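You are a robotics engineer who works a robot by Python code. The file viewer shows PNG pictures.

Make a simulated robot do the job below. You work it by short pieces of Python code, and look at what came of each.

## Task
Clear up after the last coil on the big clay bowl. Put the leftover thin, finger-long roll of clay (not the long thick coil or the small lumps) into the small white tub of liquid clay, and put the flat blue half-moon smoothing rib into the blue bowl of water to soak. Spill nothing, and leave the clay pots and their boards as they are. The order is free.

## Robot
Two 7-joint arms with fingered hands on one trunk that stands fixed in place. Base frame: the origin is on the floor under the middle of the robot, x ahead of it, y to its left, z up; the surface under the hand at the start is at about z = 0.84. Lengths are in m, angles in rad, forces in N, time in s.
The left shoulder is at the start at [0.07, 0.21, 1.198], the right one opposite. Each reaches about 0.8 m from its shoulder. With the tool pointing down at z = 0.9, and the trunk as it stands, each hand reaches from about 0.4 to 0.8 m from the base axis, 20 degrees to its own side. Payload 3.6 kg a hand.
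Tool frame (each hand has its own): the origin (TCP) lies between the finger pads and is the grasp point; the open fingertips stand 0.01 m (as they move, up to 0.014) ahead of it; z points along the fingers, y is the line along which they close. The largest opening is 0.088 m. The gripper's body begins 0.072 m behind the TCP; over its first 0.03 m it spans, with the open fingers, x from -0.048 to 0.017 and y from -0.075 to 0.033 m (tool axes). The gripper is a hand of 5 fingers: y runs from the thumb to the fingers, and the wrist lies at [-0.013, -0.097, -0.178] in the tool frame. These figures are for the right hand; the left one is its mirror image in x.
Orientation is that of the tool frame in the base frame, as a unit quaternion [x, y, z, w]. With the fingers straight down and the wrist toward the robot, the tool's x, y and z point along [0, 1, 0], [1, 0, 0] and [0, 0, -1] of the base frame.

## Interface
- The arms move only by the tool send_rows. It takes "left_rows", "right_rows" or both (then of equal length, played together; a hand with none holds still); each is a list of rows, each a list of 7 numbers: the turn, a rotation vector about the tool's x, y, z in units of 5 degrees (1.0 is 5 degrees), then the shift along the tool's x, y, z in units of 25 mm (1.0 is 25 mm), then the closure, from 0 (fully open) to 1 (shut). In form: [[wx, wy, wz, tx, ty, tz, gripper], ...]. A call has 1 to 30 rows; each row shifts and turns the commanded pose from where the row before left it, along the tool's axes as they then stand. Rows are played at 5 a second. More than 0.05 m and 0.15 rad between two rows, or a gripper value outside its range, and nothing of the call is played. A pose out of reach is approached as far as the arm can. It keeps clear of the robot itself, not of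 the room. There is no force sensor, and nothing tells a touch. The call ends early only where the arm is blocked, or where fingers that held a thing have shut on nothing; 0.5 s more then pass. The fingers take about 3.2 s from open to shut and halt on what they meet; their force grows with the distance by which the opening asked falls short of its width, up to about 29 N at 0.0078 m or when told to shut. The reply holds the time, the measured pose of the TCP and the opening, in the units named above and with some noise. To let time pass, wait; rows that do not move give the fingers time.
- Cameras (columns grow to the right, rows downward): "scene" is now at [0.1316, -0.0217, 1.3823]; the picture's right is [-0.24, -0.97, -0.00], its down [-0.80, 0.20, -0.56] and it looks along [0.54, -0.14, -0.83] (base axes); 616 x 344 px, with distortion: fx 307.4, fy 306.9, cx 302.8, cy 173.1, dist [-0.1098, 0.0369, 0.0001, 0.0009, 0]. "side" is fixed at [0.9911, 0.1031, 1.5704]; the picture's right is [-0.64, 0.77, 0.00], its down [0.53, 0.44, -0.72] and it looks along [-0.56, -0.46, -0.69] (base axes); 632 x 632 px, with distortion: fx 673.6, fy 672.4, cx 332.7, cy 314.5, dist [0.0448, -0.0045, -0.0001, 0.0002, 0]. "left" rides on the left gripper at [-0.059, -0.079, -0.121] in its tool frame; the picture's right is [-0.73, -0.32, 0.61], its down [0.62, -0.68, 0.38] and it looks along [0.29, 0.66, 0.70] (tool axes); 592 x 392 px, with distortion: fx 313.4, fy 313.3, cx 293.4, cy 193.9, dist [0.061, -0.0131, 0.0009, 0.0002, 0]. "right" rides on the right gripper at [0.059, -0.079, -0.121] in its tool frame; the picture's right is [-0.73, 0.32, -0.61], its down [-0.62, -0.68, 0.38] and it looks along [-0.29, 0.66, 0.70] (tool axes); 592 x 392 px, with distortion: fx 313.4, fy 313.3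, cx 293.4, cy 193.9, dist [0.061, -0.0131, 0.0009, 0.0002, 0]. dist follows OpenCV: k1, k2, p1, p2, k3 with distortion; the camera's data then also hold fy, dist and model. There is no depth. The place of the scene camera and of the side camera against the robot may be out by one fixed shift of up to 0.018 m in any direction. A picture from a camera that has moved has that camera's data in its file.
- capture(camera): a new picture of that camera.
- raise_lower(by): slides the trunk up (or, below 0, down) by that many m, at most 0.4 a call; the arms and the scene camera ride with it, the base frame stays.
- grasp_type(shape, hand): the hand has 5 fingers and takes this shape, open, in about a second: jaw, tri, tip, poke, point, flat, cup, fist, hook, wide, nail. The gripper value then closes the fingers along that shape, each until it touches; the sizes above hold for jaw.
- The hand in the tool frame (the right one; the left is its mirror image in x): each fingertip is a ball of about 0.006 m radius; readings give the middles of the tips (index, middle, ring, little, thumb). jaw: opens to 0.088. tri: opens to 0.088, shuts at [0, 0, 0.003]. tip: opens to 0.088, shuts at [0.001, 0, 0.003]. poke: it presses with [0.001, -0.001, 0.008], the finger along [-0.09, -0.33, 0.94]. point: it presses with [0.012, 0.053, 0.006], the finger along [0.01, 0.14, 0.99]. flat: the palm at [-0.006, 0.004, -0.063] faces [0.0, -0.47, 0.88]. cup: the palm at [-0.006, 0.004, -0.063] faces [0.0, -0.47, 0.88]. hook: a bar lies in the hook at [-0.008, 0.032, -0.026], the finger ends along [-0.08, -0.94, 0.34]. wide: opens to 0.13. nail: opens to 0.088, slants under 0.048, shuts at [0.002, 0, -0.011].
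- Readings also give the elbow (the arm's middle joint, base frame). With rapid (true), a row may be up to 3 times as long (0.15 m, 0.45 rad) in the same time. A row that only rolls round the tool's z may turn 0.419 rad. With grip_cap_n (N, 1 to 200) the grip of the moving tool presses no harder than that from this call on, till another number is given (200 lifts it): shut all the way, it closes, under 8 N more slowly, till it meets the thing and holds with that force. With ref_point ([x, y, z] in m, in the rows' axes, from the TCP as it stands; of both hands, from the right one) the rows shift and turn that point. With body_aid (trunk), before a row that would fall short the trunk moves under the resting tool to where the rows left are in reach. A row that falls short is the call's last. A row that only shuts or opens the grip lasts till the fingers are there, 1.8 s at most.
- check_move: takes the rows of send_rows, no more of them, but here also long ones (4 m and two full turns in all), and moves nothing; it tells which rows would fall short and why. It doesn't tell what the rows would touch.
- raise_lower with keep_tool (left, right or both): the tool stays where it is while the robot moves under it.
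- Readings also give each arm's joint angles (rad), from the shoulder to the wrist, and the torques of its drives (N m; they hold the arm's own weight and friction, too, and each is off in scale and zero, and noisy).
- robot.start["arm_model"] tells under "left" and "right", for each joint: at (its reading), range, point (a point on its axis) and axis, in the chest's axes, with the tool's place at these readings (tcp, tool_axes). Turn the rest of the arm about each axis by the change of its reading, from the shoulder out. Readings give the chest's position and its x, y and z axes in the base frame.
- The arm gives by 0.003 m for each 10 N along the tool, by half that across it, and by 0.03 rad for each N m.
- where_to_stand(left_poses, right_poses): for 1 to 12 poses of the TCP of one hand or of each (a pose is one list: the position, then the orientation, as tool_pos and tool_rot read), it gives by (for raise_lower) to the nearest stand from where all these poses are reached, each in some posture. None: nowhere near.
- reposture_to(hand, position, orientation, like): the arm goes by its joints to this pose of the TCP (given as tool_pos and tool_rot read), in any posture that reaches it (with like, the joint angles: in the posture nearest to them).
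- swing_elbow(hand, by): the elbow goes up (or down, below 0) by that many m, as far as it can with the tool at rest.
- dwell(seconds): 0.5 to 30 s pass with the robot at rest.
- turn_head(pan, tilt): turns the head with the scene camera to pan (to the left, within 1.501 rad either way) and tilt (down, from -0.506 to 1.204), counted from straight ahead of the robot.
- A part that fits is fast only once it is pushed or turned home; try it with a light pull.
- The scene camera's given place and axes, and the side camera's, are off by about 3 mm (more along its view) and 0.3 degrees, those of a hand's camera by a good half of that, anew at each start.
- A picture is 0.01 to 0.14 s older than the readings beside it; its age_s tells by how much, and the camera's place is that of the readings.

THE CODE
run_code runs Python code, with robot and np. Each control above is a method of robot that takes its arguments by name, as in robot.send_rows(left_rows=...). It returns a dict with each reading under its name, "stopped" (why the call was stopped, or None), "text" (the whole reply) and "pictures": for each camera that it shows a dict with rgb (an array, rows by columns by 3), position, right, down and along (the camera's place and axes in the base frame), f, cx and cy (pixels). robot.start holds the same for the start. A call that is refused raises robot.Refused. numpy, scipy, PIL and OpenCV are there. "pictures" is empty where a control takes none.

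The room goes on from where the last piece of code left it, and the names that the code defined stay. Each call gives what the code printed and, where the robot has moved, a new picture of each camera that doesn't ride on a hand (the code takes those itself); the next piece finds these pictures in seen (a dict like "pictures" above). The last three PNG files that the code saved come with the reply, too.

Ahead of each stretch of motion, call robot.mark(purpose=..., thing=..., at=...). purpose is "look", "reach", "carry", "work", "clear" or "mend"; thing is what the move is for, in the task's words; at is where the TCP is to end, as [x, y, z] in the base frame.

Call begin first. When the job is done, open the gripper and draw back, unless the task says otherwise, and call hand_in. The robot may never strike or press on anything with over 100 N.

Request:
begin()

```text
The code runs in /workdir/runs/start0.
time_s: 0.0
left_tool_pos: [0.5004, -0.0091, 1.2018]
left_tool_rot: [0.707, 0.707, 0.0, -0.001]
left_width: 0.0878
left_shape: jaw
left_fingertips: [[-0.0047, 0.0491, 0.0014], [0.0088, 0.05, 0.0026], [0.0225, 0.0502, 0.0001], [0.0355, 0.0482, -0.0164], [0.0007, -0.0498, 0.0011]]
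left_joint angles: [2.211, 0.335, -1.731, 1.744, 1.536, -1.41, 1.412]
left_joint torques: [9.8, 0.26, 4.93, -4.43, -0.72, -0.01, -0.08]
left_elbow: [0.3115, 0.2847, 1.3717]
right_tool_pos: [0.3795, -0.4131, 1.2206]
right_tool_rot: [0.706, 0.708, 0.0, -0.002]
right_width: 0.0877
right_shape: jaw
right_fingertips: [[0.0049, 0.0491, 0.0017], [-0.0092, 0.0502, 0.0034], [-0.0232, 0.0506, 0.0006], [-0.0356, 0.0474, -0.0166], [0.0001, -0.0498, 0.0016]]
right_joint angles: [0.707, 2.018, -0.262, 2.046, 1.902, -1.21, 0.339]
right_joint torques: [1.42, 10.83, 5.46, -2.06, -0.12, 0.34, 0.17]
right_elbow: [0.0071, -0.4907, 1.3128]
trunk travel left (down, up): [-0.734, 0.206]
chest position: [0.0025, -0.002, 1.1977]
chest axes: [[1.0, 0.0002, -0.0019], [-0.0002, 1.0, 0.0014], [0.0019, -0.0014, 1.0]]
head pan, tilt: [-0.246, 0.974]
at 0 s; pictures: scene, side
```

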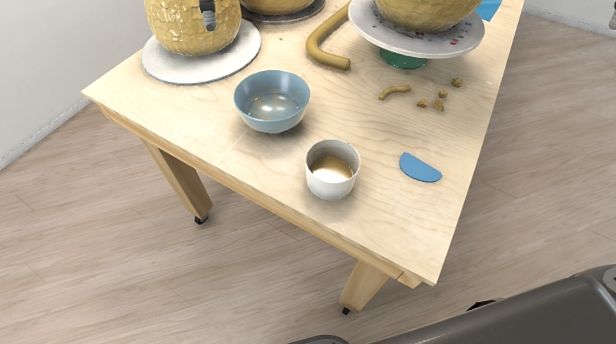

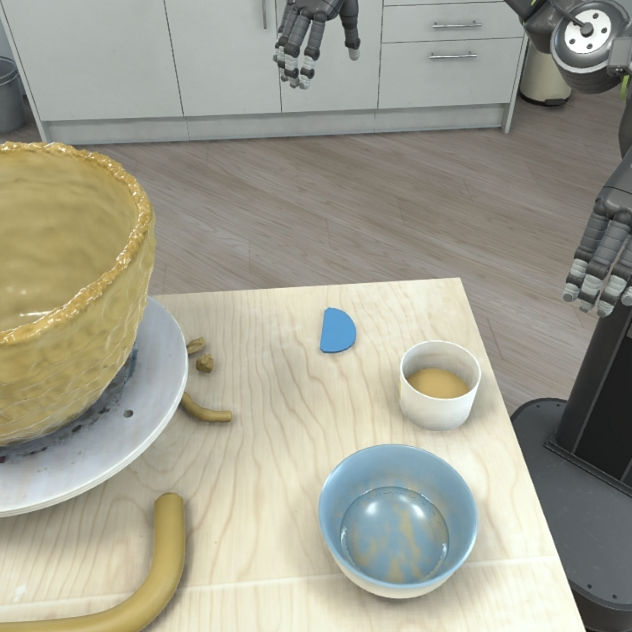

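```python
import cv2, json
from PIL import Image
print(robot.start.keys())
P=robot.start['pictures']
for k,v in P.items():
    print(k,{a:(b if a!='rgb' else b.shape) for a,b in v.items()})
def save(im,name,box=None,s=1):
    im=np.asarray(im)
    if box: im=im[box[1]:box[3],box[0]:box[2]]
    if s!=1: im=cv2.resize(im,None,fx=s,fy=s,interpolation=cv2.INTER_CUBIC)
    Image.fromarray(im.astype(np.uint8)).save(name)
save(P['scene']['rgb'],'a.png',(280,0,530,220),5)
save(P['side']['rgb'],'b.png',(130,260,500,630),3)
r=robot.capture(camera='right'); l=robot.capture(camera='left')
save(np.vstack([r['pictures']['right']['rgb'],l['pictures']['left']['rgb']]),'c.png',None,1.5)
print(r['text'])
print(robot.start['arm_model'])
```

```text
dict_keys(['stopped', 'text', 'time_s', 'left_tool_pos', 'left_tool_rot', 'left_width', 'left_shape', 'left_fingertips', 'left_joint angles', 'left_joint torques', 'left_elbow', 'right_tool_pos', 'right_tool_rot', 'right_width', 'right_shape', 'right_fingertips', 'right_joint angles', 'right_joint torques', 'right_elbow', 'trunk travel left (down, up)', 'chest position', 'chest axes', 'head pan, tilt', 'pictures', 'arm_model'])
scene {'position': array([ 0.1316, -0.0217,  1.3823]), 'right': array([-2.431e-01, -9.700e-01, -9.000e-04]), 'down': array([-0.803 ,  0.2018, -0.5608]), 'along': array([ 0.5442, -0.1356, -0.8279]), 'f': 307.4, 'cx': 302.8, 'cy': 173.1, 'fy': 306.9, 'dist': array([-1.098e-01,  3.690e-02,  1.000e-04,  9.000e-04,  0.000e+00]), 'model': 'radial', 'age_s': 0.086, 'rgb': (344, 616, 3)}
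right {'position': array([ 0.3016, -0.3529,  1.3428]), 'right': array([ 0.325 , -0.7254,  0.6068]), 'down': array([-0.6807, -0.6248, -0.3824]), 'along': array([ 0.6566, -0.2888, -0.6968]), 'f': 313.4, 'cx': 293.4, 'cy': 193.9, 'fy': 313.3, 'dist': array([ 0.061 , -0.0131,  0.0009,  0.0002,  0.    ]), 'model': 'radial', 'age_s': 0.081, 'rgb': (392, 592, 3)}
left {'position': array([ 0.4211, -0.0689,  1.3222]), 'right': array([-0.3237, -0.7259, -0.6069]), 'down': array([-0.6806,  0.6243, -0.3836]), 'along': array([ 0.6573,  0.2889, -0.6961]), 'f': 313.4, 'cx': 293.4, 'cy': 193.9, 'fy': 313.3, 'dist': array([ 0.061 , -0.0131,  0.0009,  0.0002,  0.    ]), 'model': 'radial', 'age_s': 0.081, 'rgb': (392, 592, 3)}
side {'position': array([0.9911, 0.1031, 1.5704]), 'right': array([-0.6385,  0.7696,  0.    ]), 'down': array([ 0.5312,  0.4407, -0.7236]), 'along': array([-0.5569, -0.4621, -0.6902]), 'f': 673.6, 'cx': 332.7, 'cy': 314.5, 'fy': 672.4, 'dist': array([ 0.0448, -0.0045, -0.0001,  0.0002,  0.    ]), 'model': 'radial', 'age_s': 0.069, 'rgb': (632, 632, 3)}
taken
{'left': {'at': [2.21063, 0.33528, -1.73172, 1.74411, 1.53606, -1.41092, 1.41249], 'range': [[-1.15192, 2.96706], [-0.40143, 2.56563], [-2.56563, 2.56563], [0.03491, 2.51327], [-2.86234, 2.86234], [-1.41372, 1.41372], [-3.00197, 3.00197]], 'point': [[0.0677, 0.144, 0.0001], [0.0677, 0.212, 0.0], [0.1373, 0.2423, 0.052], [0.3101, 0.286, 0.1752], [0.3541, 0.1999, 0.1889], [0.3978, 0.0068, 0.1827], [0.431, 0.0068, 0.1389]], 'axis': [[0.0, -1.0, 0.0014], [-0.5987, 0.0011, 0.801], [-0.7564, -0.3298, -0.5649], [0.5487, 0.1502, -0.8224], [-0.2203, 0.9749, 0.0311], [-0.7869, -0.1589, -0.5963], [-0.6041, 0.0013, 0.7969]], 'slides': [False, False, False, False, False, False, False], 'tcp': [0.4952, -0.0061, 0.0052], 'tool_axes':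 [[-0.0001, 1.0, -0.0018], [1.0, 0.0001, 0.0029], [0.0029, -0.0018, -1.0]]}, 'right': {'at': [0.70686, 2.01778, -0.26197, 2.045, 1.90171, -1.21021, 0.33929], 'range': [[-1.15192, 2.96706], [-0.40143, 2.56563], [-2.56563, 2.56563], [0.03491, 2.51327], [-2.86234, 2.86234], [-1.41372, 1.41372], [-3.00197, 3.00197]], 'point': [[0.0677, -0.1407, 0.0005], [0.0677, -0.2086, 0.0006], [0.0418, -0.2916, 0.0309], [0.0072, -0.4884, 0.1147], [0.097, -0.4841, 0.1527], [0.2784, -0.4221, 0.2025], [0.3116, -0.4222, 0.1587]], 'axis': [[0.0, -1.0, 0.0014], [-0.7591, -0.0009, -0.6509], [-0.2813, -0.9013, 0.3294], [-0.3704, 0.4186, 0.8292], [0.916, 0.3126, 0.2514], [0.266, -0.9424, 0.2027], [0.6041, -0.0009, -0.7969]], 'slides': [False, False, False, False, False, False, False], 'tcp': [0.3758, -0.4098, 0.0249], 'tool_axes': [[-0.0008, 1.0, -0.0017], [1.0, 0.0008, 0.0029], [0.0029, -0.0017, -1.0]]}}
at 0 s; pictures: a.png, b.png, c.png
```

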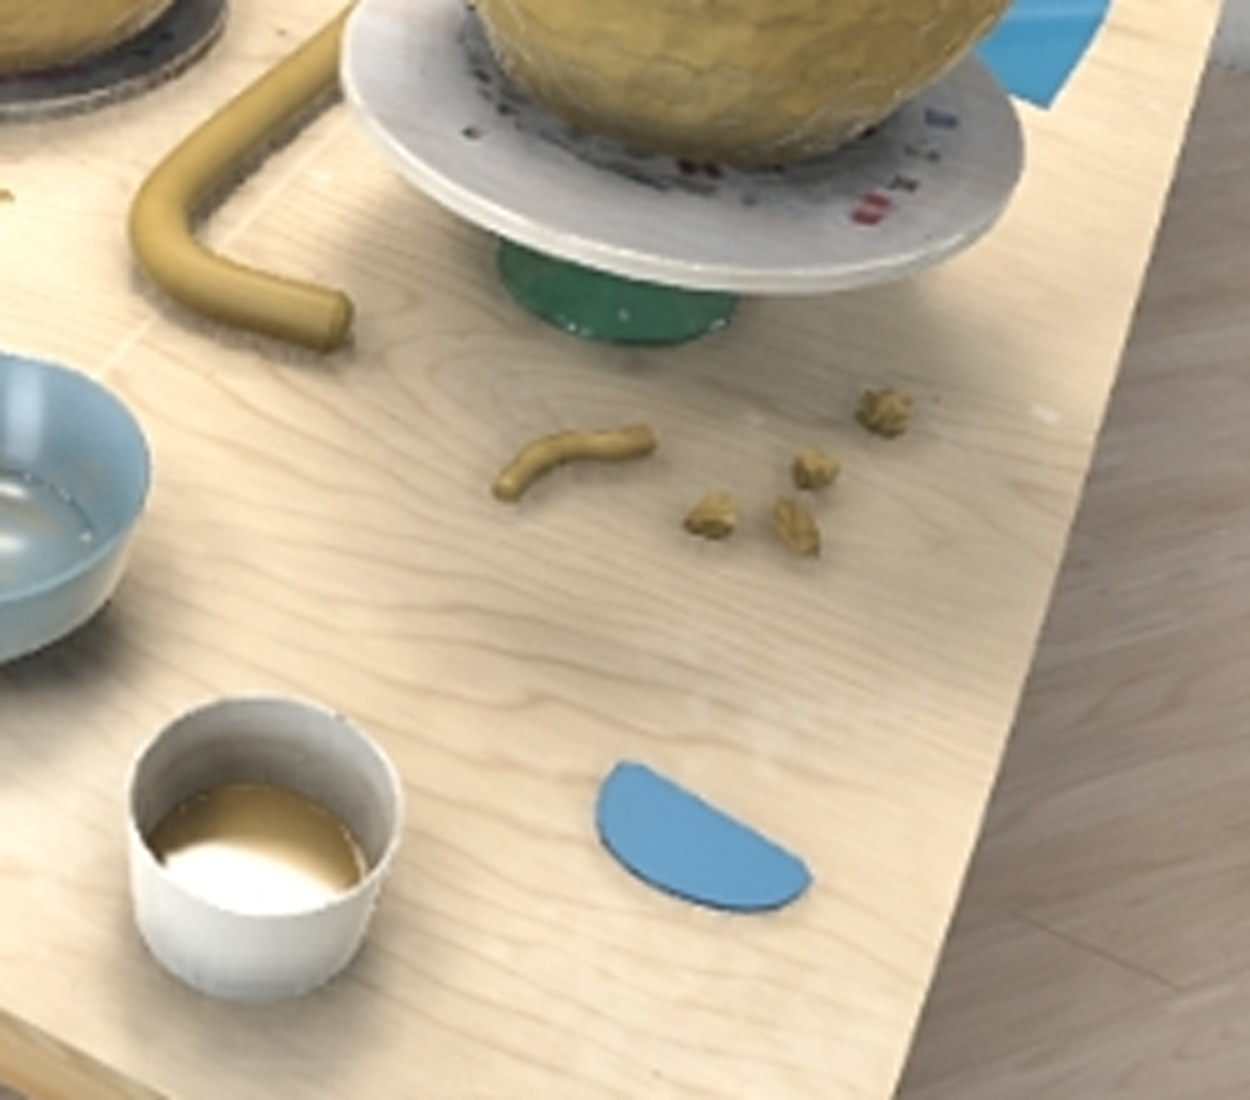

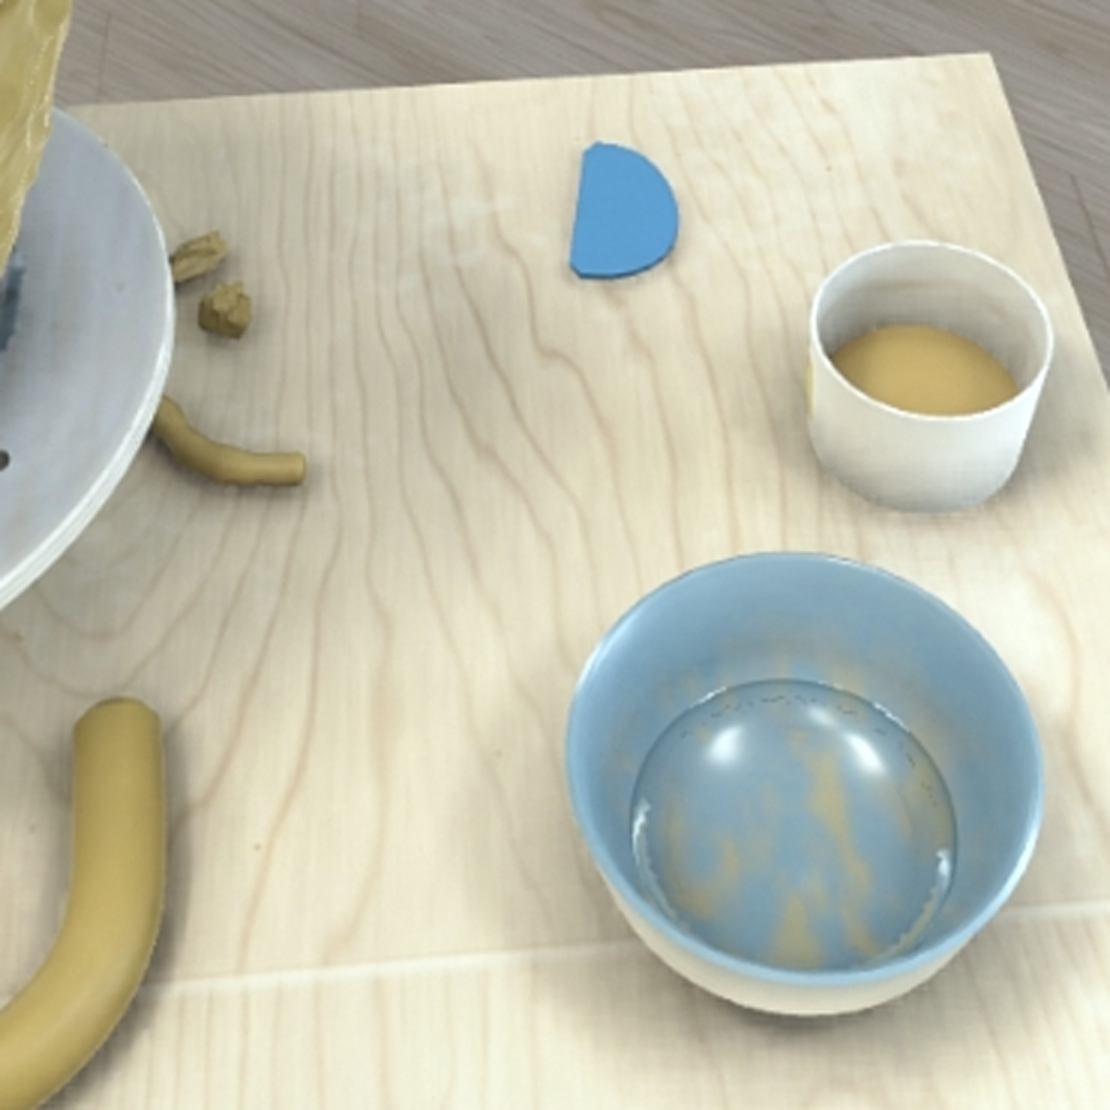

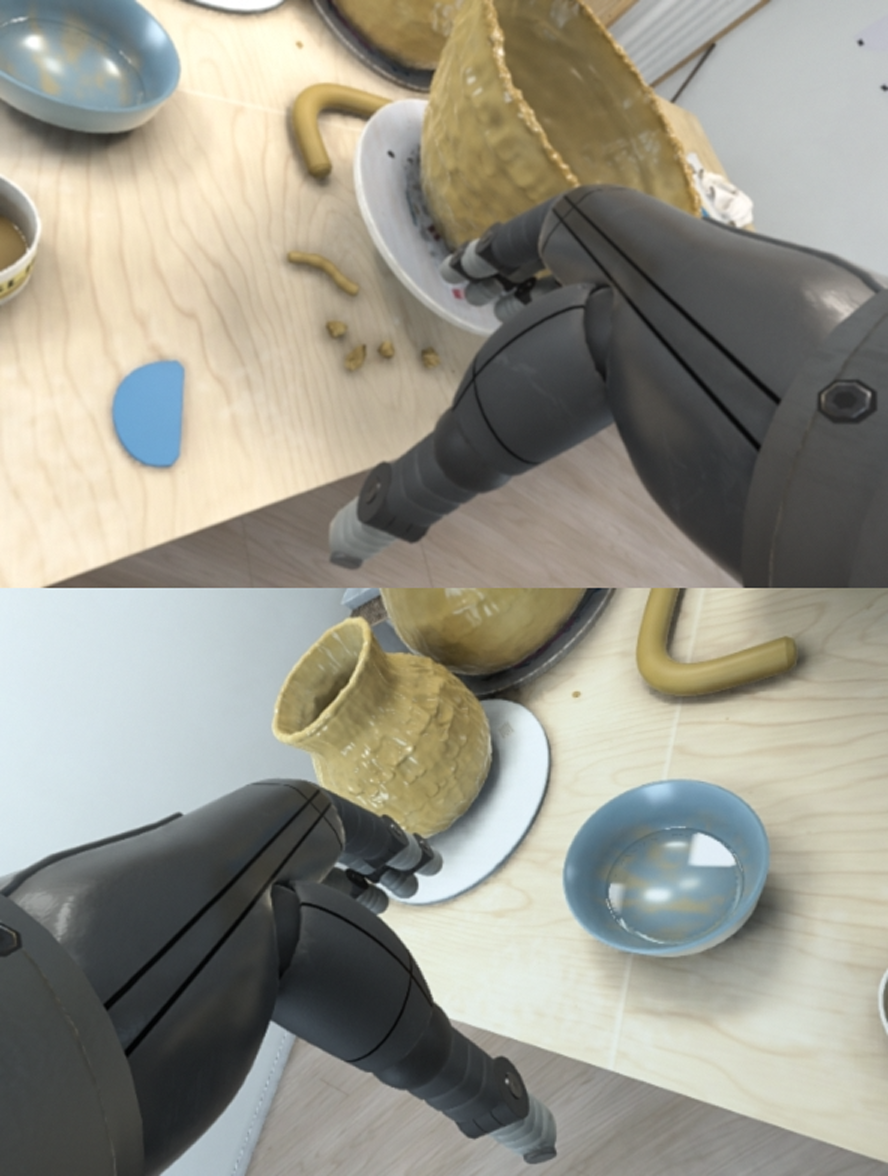

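```python
from scipy.spatial.transform import Rotation as R, Slerp
from scipy.optimize import least_squares
def K(c): return np.array([[c['f'],0,c['cx']],[0,c.get('fy',c['f']),c['cy']],[0,0,1.]])
def Rc(c):
    M=np.array([c['right'],c['down'],c['along']]).T
    u,s,vt=np.linalg.svd(M); return u@vt
def ray(c,uv):
    p=cv2.undistortPointsIter(np.array(uv,float).reshape(-1,1,2),K(c),np.array(c['dist'],float),None,None,(3,50,1e-9)).reshape(-1,2)
    d=np.c_[p,np.ones(len(p))]@Rc(c).T
    d/=np.linalg.norm(d,axis=1)[:,None]
    return d
def onz(c,uv,z):
    d=ray(c,uv); o=np.array(c['position']); t=(z-o[2])/d[:,2]
    return o+d*t[:,None]
def proj(c,X):
    X=np.array(X,float).reshape(-1,3); Y=(X-c['position'])@Rc(c)
    uv,_=cv2.projectPoints(Y,np.zeros(3),np.zeros(3),K(c),np.array(c['dist'],float))
    return uv.reshape(-1,2)
def tri(obs):
    A=np.zeros((3,3));b=np.zeros(3);L=[]
    for c,uv in obs:
        d=ray(c,uv)[0];M=np.eye(3)-np.outer(d,d);A+=M;b+=M@c['position'];L.append((M,c['position']))
    X=np.linalg.solve(A,b)
    return X,[round(float(np.linalg.norm(M@(X-o))),4) for M,o in L]
np.set_printoptions(precision=4,suppress=True)
def avgcap(cam,n=6):
    ps=[robot.capture(camera=cam)['pictures'][cam] for _ in range(n)]
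    c=dict(ps[0]); c['rgb']=np.mean([p['rgb'] for p in ps],axis=0).round().astype(np.uint8)
    for k in ['position','right','down','along']: c[k]=np.mean([p[k] for p in ps],axis=0)
    return c
S0,D0,R0,L0=[avgcap(k) for k in ['scene','side','right','left']]
save(R0['rgb'],'a.png',(50,130,330,340),5)
save(R0['rgb'],'b.png',None,2.5)
save(L0['rgb'],'c.png',None,2.5)
```

```text
at 0 s; pictures: a.png, b.png, c.png
```

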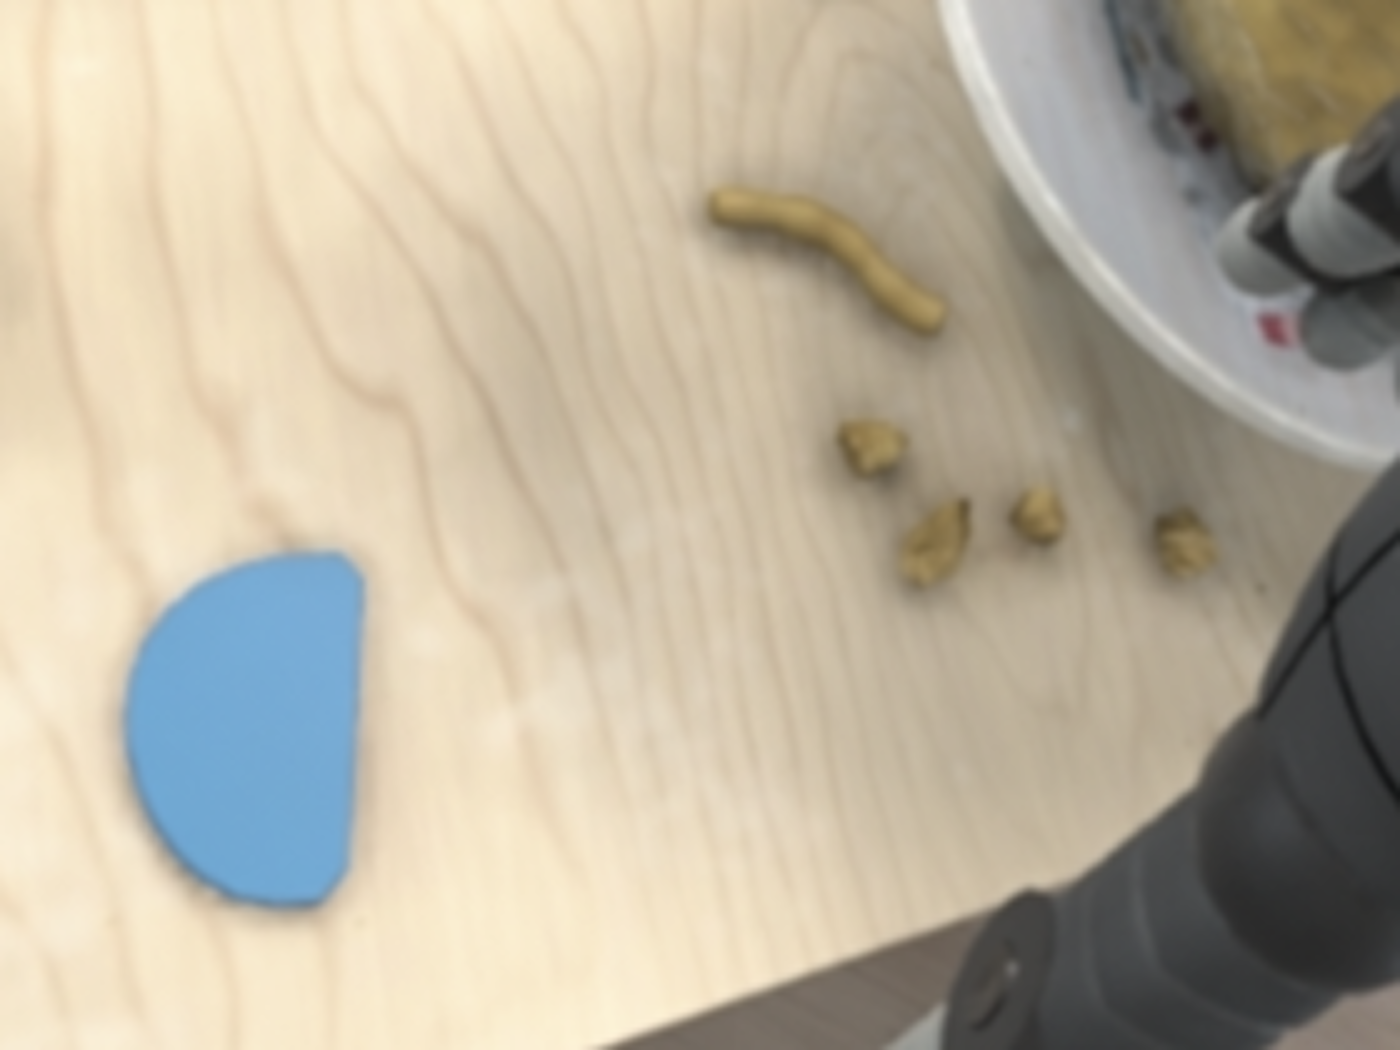

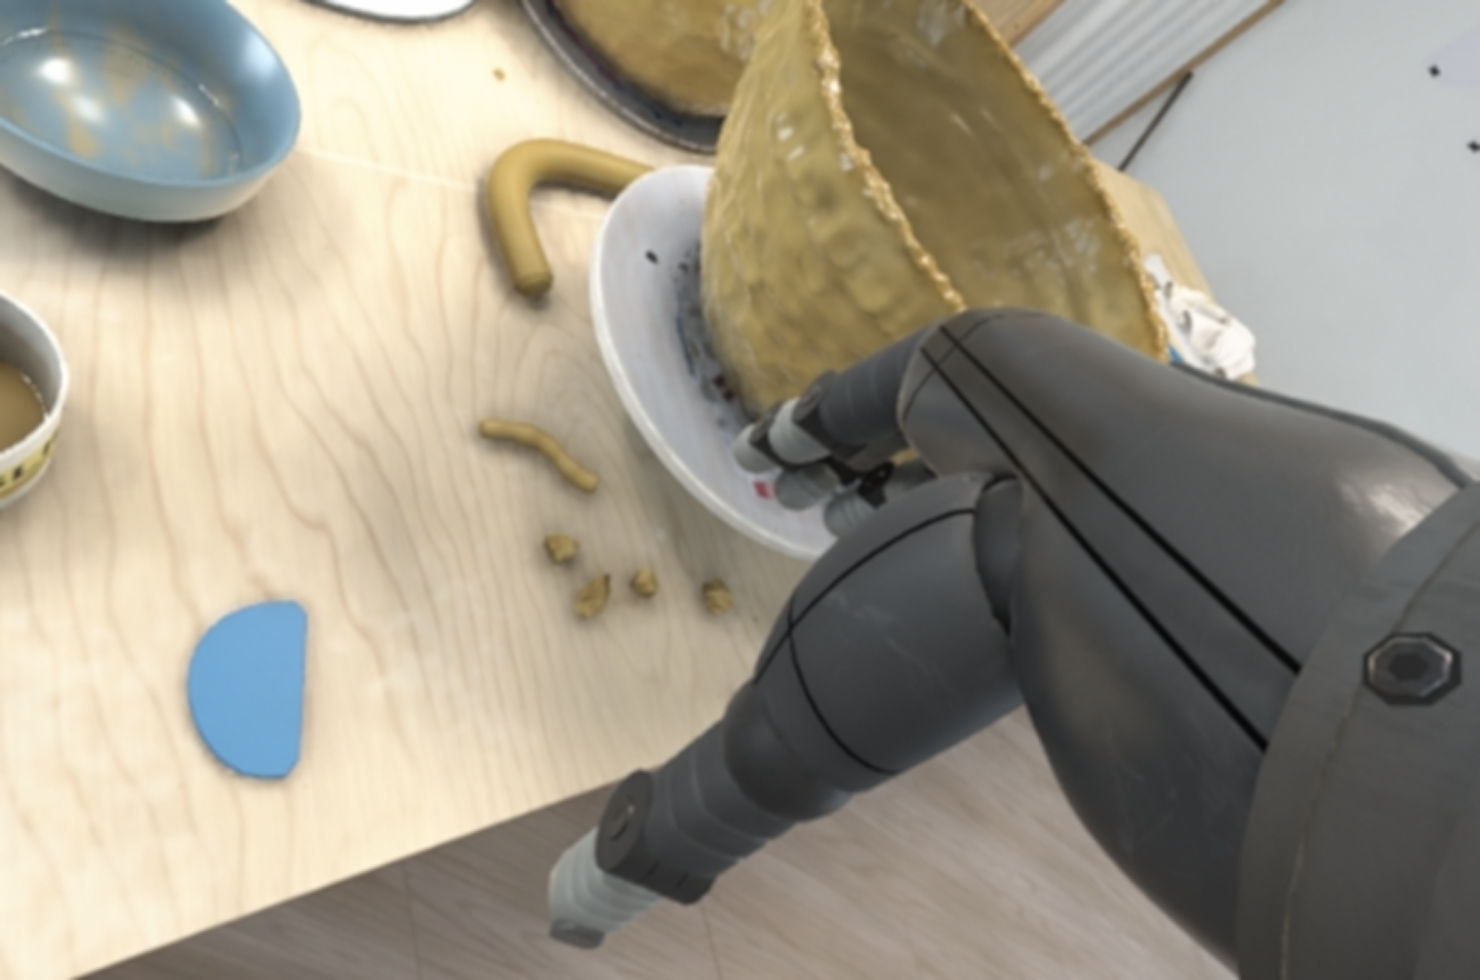

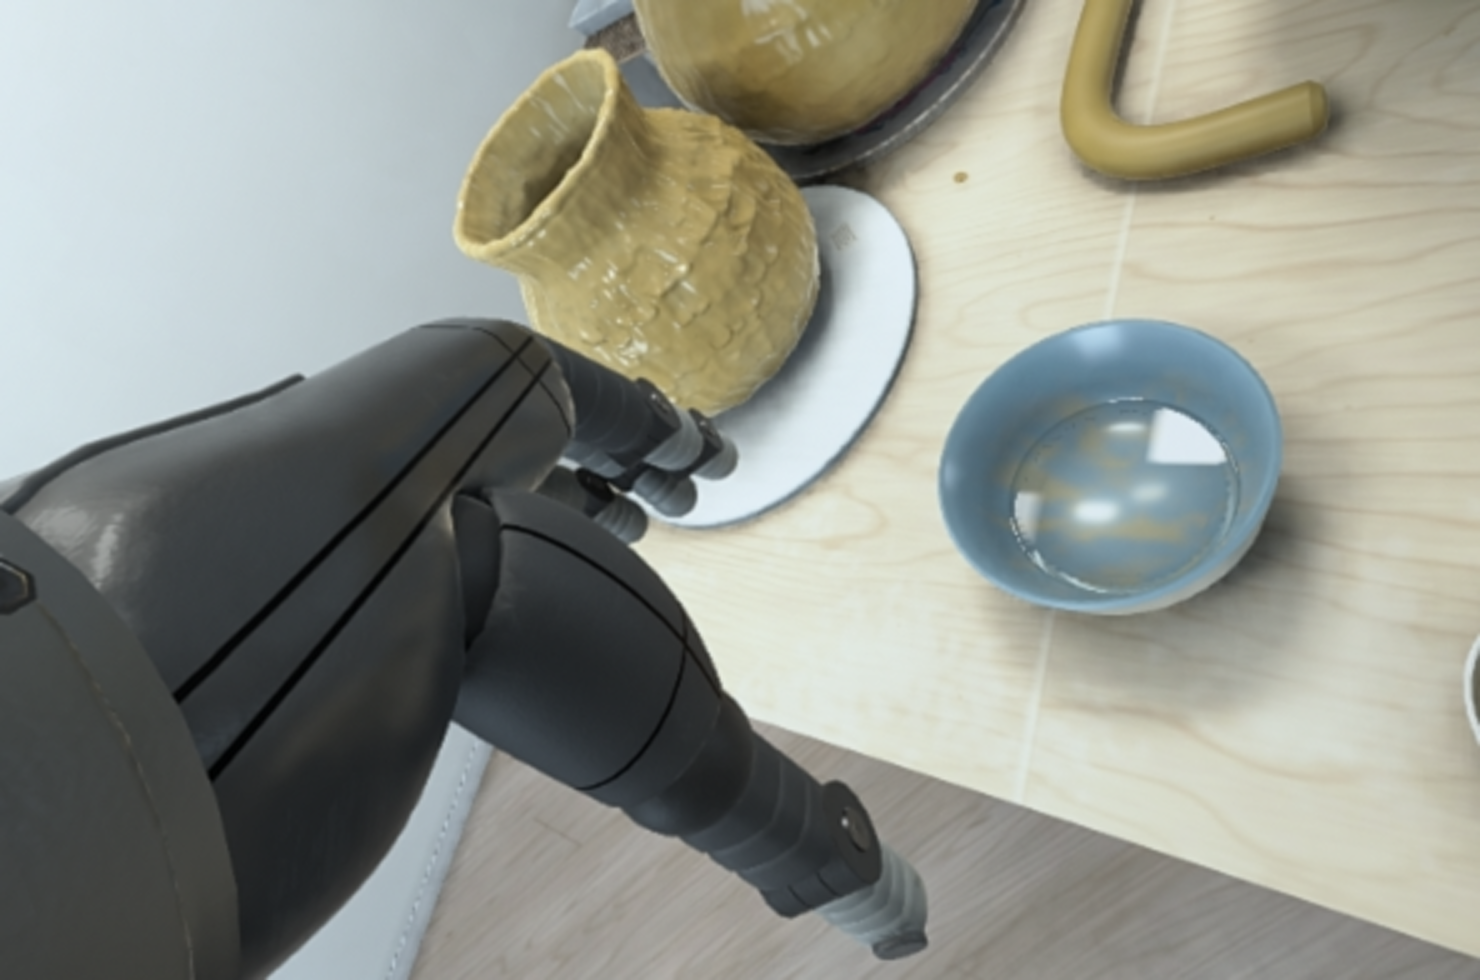

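```python
def cv(p,o,s): return ((p[0]+.5)/s-.5+o[0],(p[1]+.5)/s-.5+o[1])
s_=lambda *p:cv(p,(280,0),5); d_=lambda *p:cv(p,(130,260),3); r_=lambda *p:cv(p,(50,130),5); f_=lambda *p:cv(p,(0,0),2.5)
F={'ribA':[(S0,s_(640,764)),(D0,d_(571,264)),(R0,r_(362,578))],
'ribB':[(S0,s_(798,856)),(D0,d_(584,152)),(R0,r_(347,868))],
'rollA':[(S0,s_(503,490)),(D0,d_(305,468)),(R0,r_(712,205))],
'rollB':[(S0,s_(655,438)),(R0,r_(940,320))],
'lump1':[(S0,s_(711,517)),(D0,d_(225,311)),(R0,r_(872,447))],
'lump2':[(S0,s_(796,527)),(D0,d_(197,257)),(R0,r_(936,545))],
'lump3':[(S0,s_(814,469)),(R0,r_(1039,516))],
'lump4':[(S0,s_(885,412)),(R0,r_(1185,544))],
'spot':[(S0,s_(5,195)),(R0,f_(499,74)),(L0,f_(961,177))],
'spotRL':[(R0,f_(499,74)),(L0,f_(961,177))],
'coilend':[(S0,s_(343,320)),(D0,d_(118,712)),(R0,f_(535,283)),(L0,f_(1322,106))],
'hole':[(S0,s_(472,132)),(D0,d_(-5,461)),(R0,f_(652,257))],
'corner':[(S0,(436,283)),(D0,d_(989,53))]}
for k,o in F.items():
    print(k,*tri(o),[onz(c,uv,.84)[0][:2] for c,uv in o])
def ortho(c,z,x0=0.2,x1=0.9,y0=-0.55,y1=0.15,res=0.001):
    xs=np.arange(x1,x0,-res); ys=np.arange(y1,y0,-res)
    X,Y=np.meshgrid(xs,ys,indexing='ij')
    Pw=np.c_[X.ravel(),Y.ravel(),np.full(X.size,z)]
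    Q=(Pw-c['position'])@Rc(c); x=Q[:,0]/Q[:,2];y=Q[:,1]/Q[:,2];r2=x*x+y*y
    k1,k2,p1,p2,k3=c['dist'];g=1+k1*r2+k2*r2*r2
    u=c['f']*(x*g+2*p1*x*y+p2*(r2+2*x*x))+c['cx'];v=c['fy']*(y*g+p1*(r2+2*y*y)+2*p2*x*y)+c['cy']
    bad=(Q[:,2]<=0)|(r2>2.5);u[bad]=-10
    return cv2.remap(c['rgb'],u.reshape(X.shape).astype(np.float32),v.reshape(X.shape).astype(np.float32),cv2.INTER_CUBIC)
o=[ortho(c,.84) for c in (S0,D0,R0,L0)]
save(np.vstack([np.hstack(o[:2]),np.hstack(o[2:])]),'a.png')
```

```text
ribA [ 0.4753 -0.3501  0.8482] [0.0044, 0.0007, 0.0043] [array([ 0.4852, -0.3541]), array([ 0.4692, -0.3546]), array([ 0.4744, -0.3526])]
ribB [ 0.4113 -0.3957  0.8501] [0.0049, 0.0006, 0.0049] [array([ 0.4214, -0.4009]), array([ 0.4029, -0.4022]), array([ 0.4094, -0.3994])]
rollA [ 0.6492 -0.3557  0.8532] [0.0057, 0.0004, 0.0055] [array([ 0.6691, -0.363 ]), array([ 0.6426, -0.3645]), array([ 0.6523, -0.3583])]
rollB [ 0.6697 -0.4487  0.8544] [0.0035, 0.0035] [array([ 0.6891, -0.4605]), array([ 0.6764, -0.4525])]
lump1 [ 0.608  -0.4524  0.8534] [0.0051, 0.0006, 0.0049] [array([ 0.6257, -0.4618]), array([ 0.6004, -0.4635]), array([ 0.6113, -0.4571])]
lump2 [ 0.5918 -0.4915  0.8529] [0.0049, 0.0007, 0.0049] [array([ 0.6089, -0.5027]), array([ 0.5846, -0.5013]), array([ 0.5945, -0.4973])]
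lump3 [ 0.6277 -0.5215  0.8546] [0.0047, 0.0047] [array([ 0.6473, -0.5351]), array([ 0.6321, -0.5278])]
lump4 [ 0.6584 -0.5818  0.857 ] [0.0047, 0.0047] [array([ 0.6814, -0.6001]), array([ 0.6654, -0.5909])]
spot [ 0.9695 -0.1699  0.8503] [0.0099, 0.0041, 0.0061] [array([ 0.9983, -0.1667]), array([ 0.9776, -0.1695]), array([ 0.9765, -0.1769])]
spotRL [ 0.9616 -0.174   0.8524] [0.0004, 0.0004] [array([ 0.9776, -0.1695]), array([ 0.9765, -0.1769])]
coilend [ 0.7825 -0.3179  0.8649] [0.0086, 0.0022, 0.0033, 0.0071] [array([ 0.825 , -0.3291]), array([ 0.7773, -0.3333]), array([ 0.8027, -0.3162]), array([ 0.7954, -0.3353])]
hole [ 0.7773 -0.3684  0.9732] [0.0063, 0.0012, 0.0061] [array([ 1.0001, -0.4806]), array([ 0.7286, -0.4753]), array([ 0.9369, -0.3774])]
corner [ 0.2034 -0.2784  0.8449] [0.0, 0.0] [array([ 0.2041, -0.2808]), array([ 0.1981, -0.281 ])]
at 0 s; pictures: a.png
```

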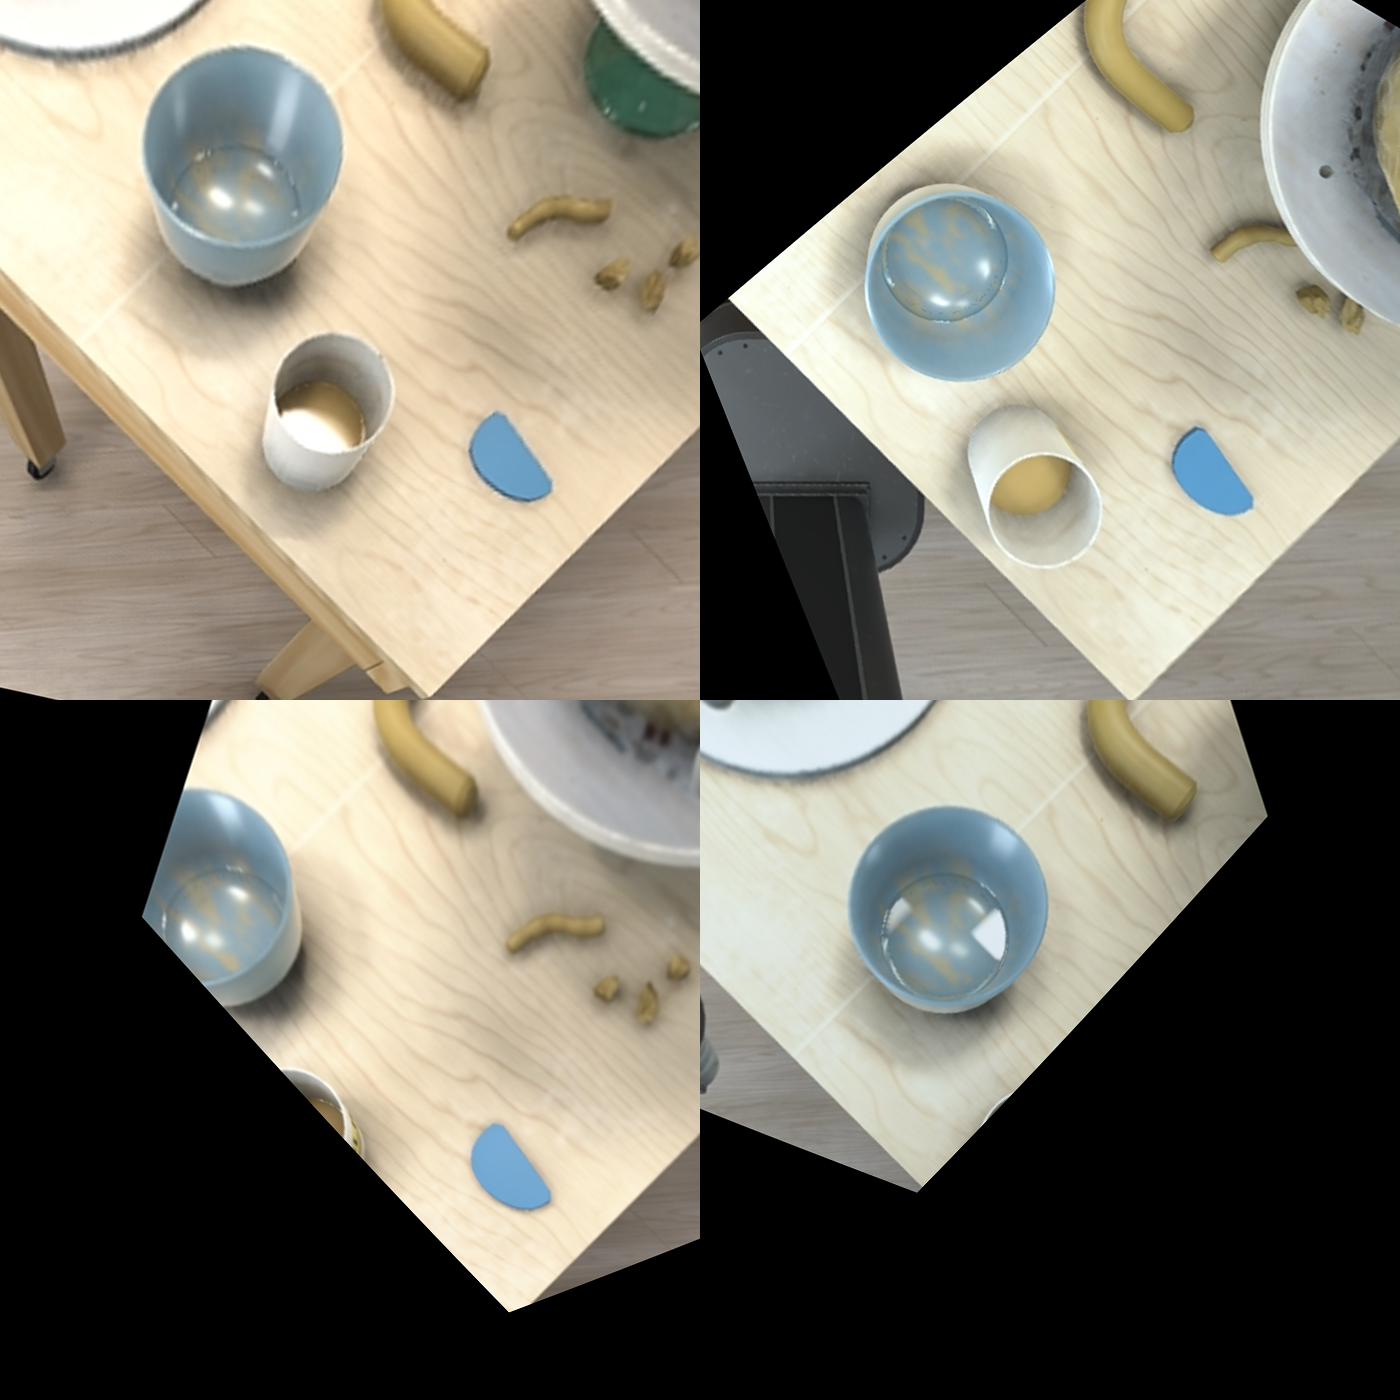

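```python
save(D0['rgb'],'a.png',None,2.5)
save(S0['rgb'],'b.png',None,2.5)
st=robot.start
im=cv2.resize(D0['rgb'],None,fx=6,fy=6,interpolation=cv2.INTER_CUBIC)
for h in ['left','right']:
    T=R.from_quat(st[h+'_tool_rot']).apply(st[h+'_fingertips'])+st[h+'_tool_pos']
    for t,uv in zip(T,proj(D0,T)):
        rad=0.006*673/((t-D0['position'])@D0['along'])*6
        cv2.circle(im,tuple(((uv+.5)*6).astype(int).tolist()),int(rad),(255,0,0),1)
save(np.hstack([im[0:120*6,260*6:380*6],im[220*6:340*6,540*6:632*6]]),'c.png')
```

```text
at 0 s; pictures: a.png, b.png, c.png
```

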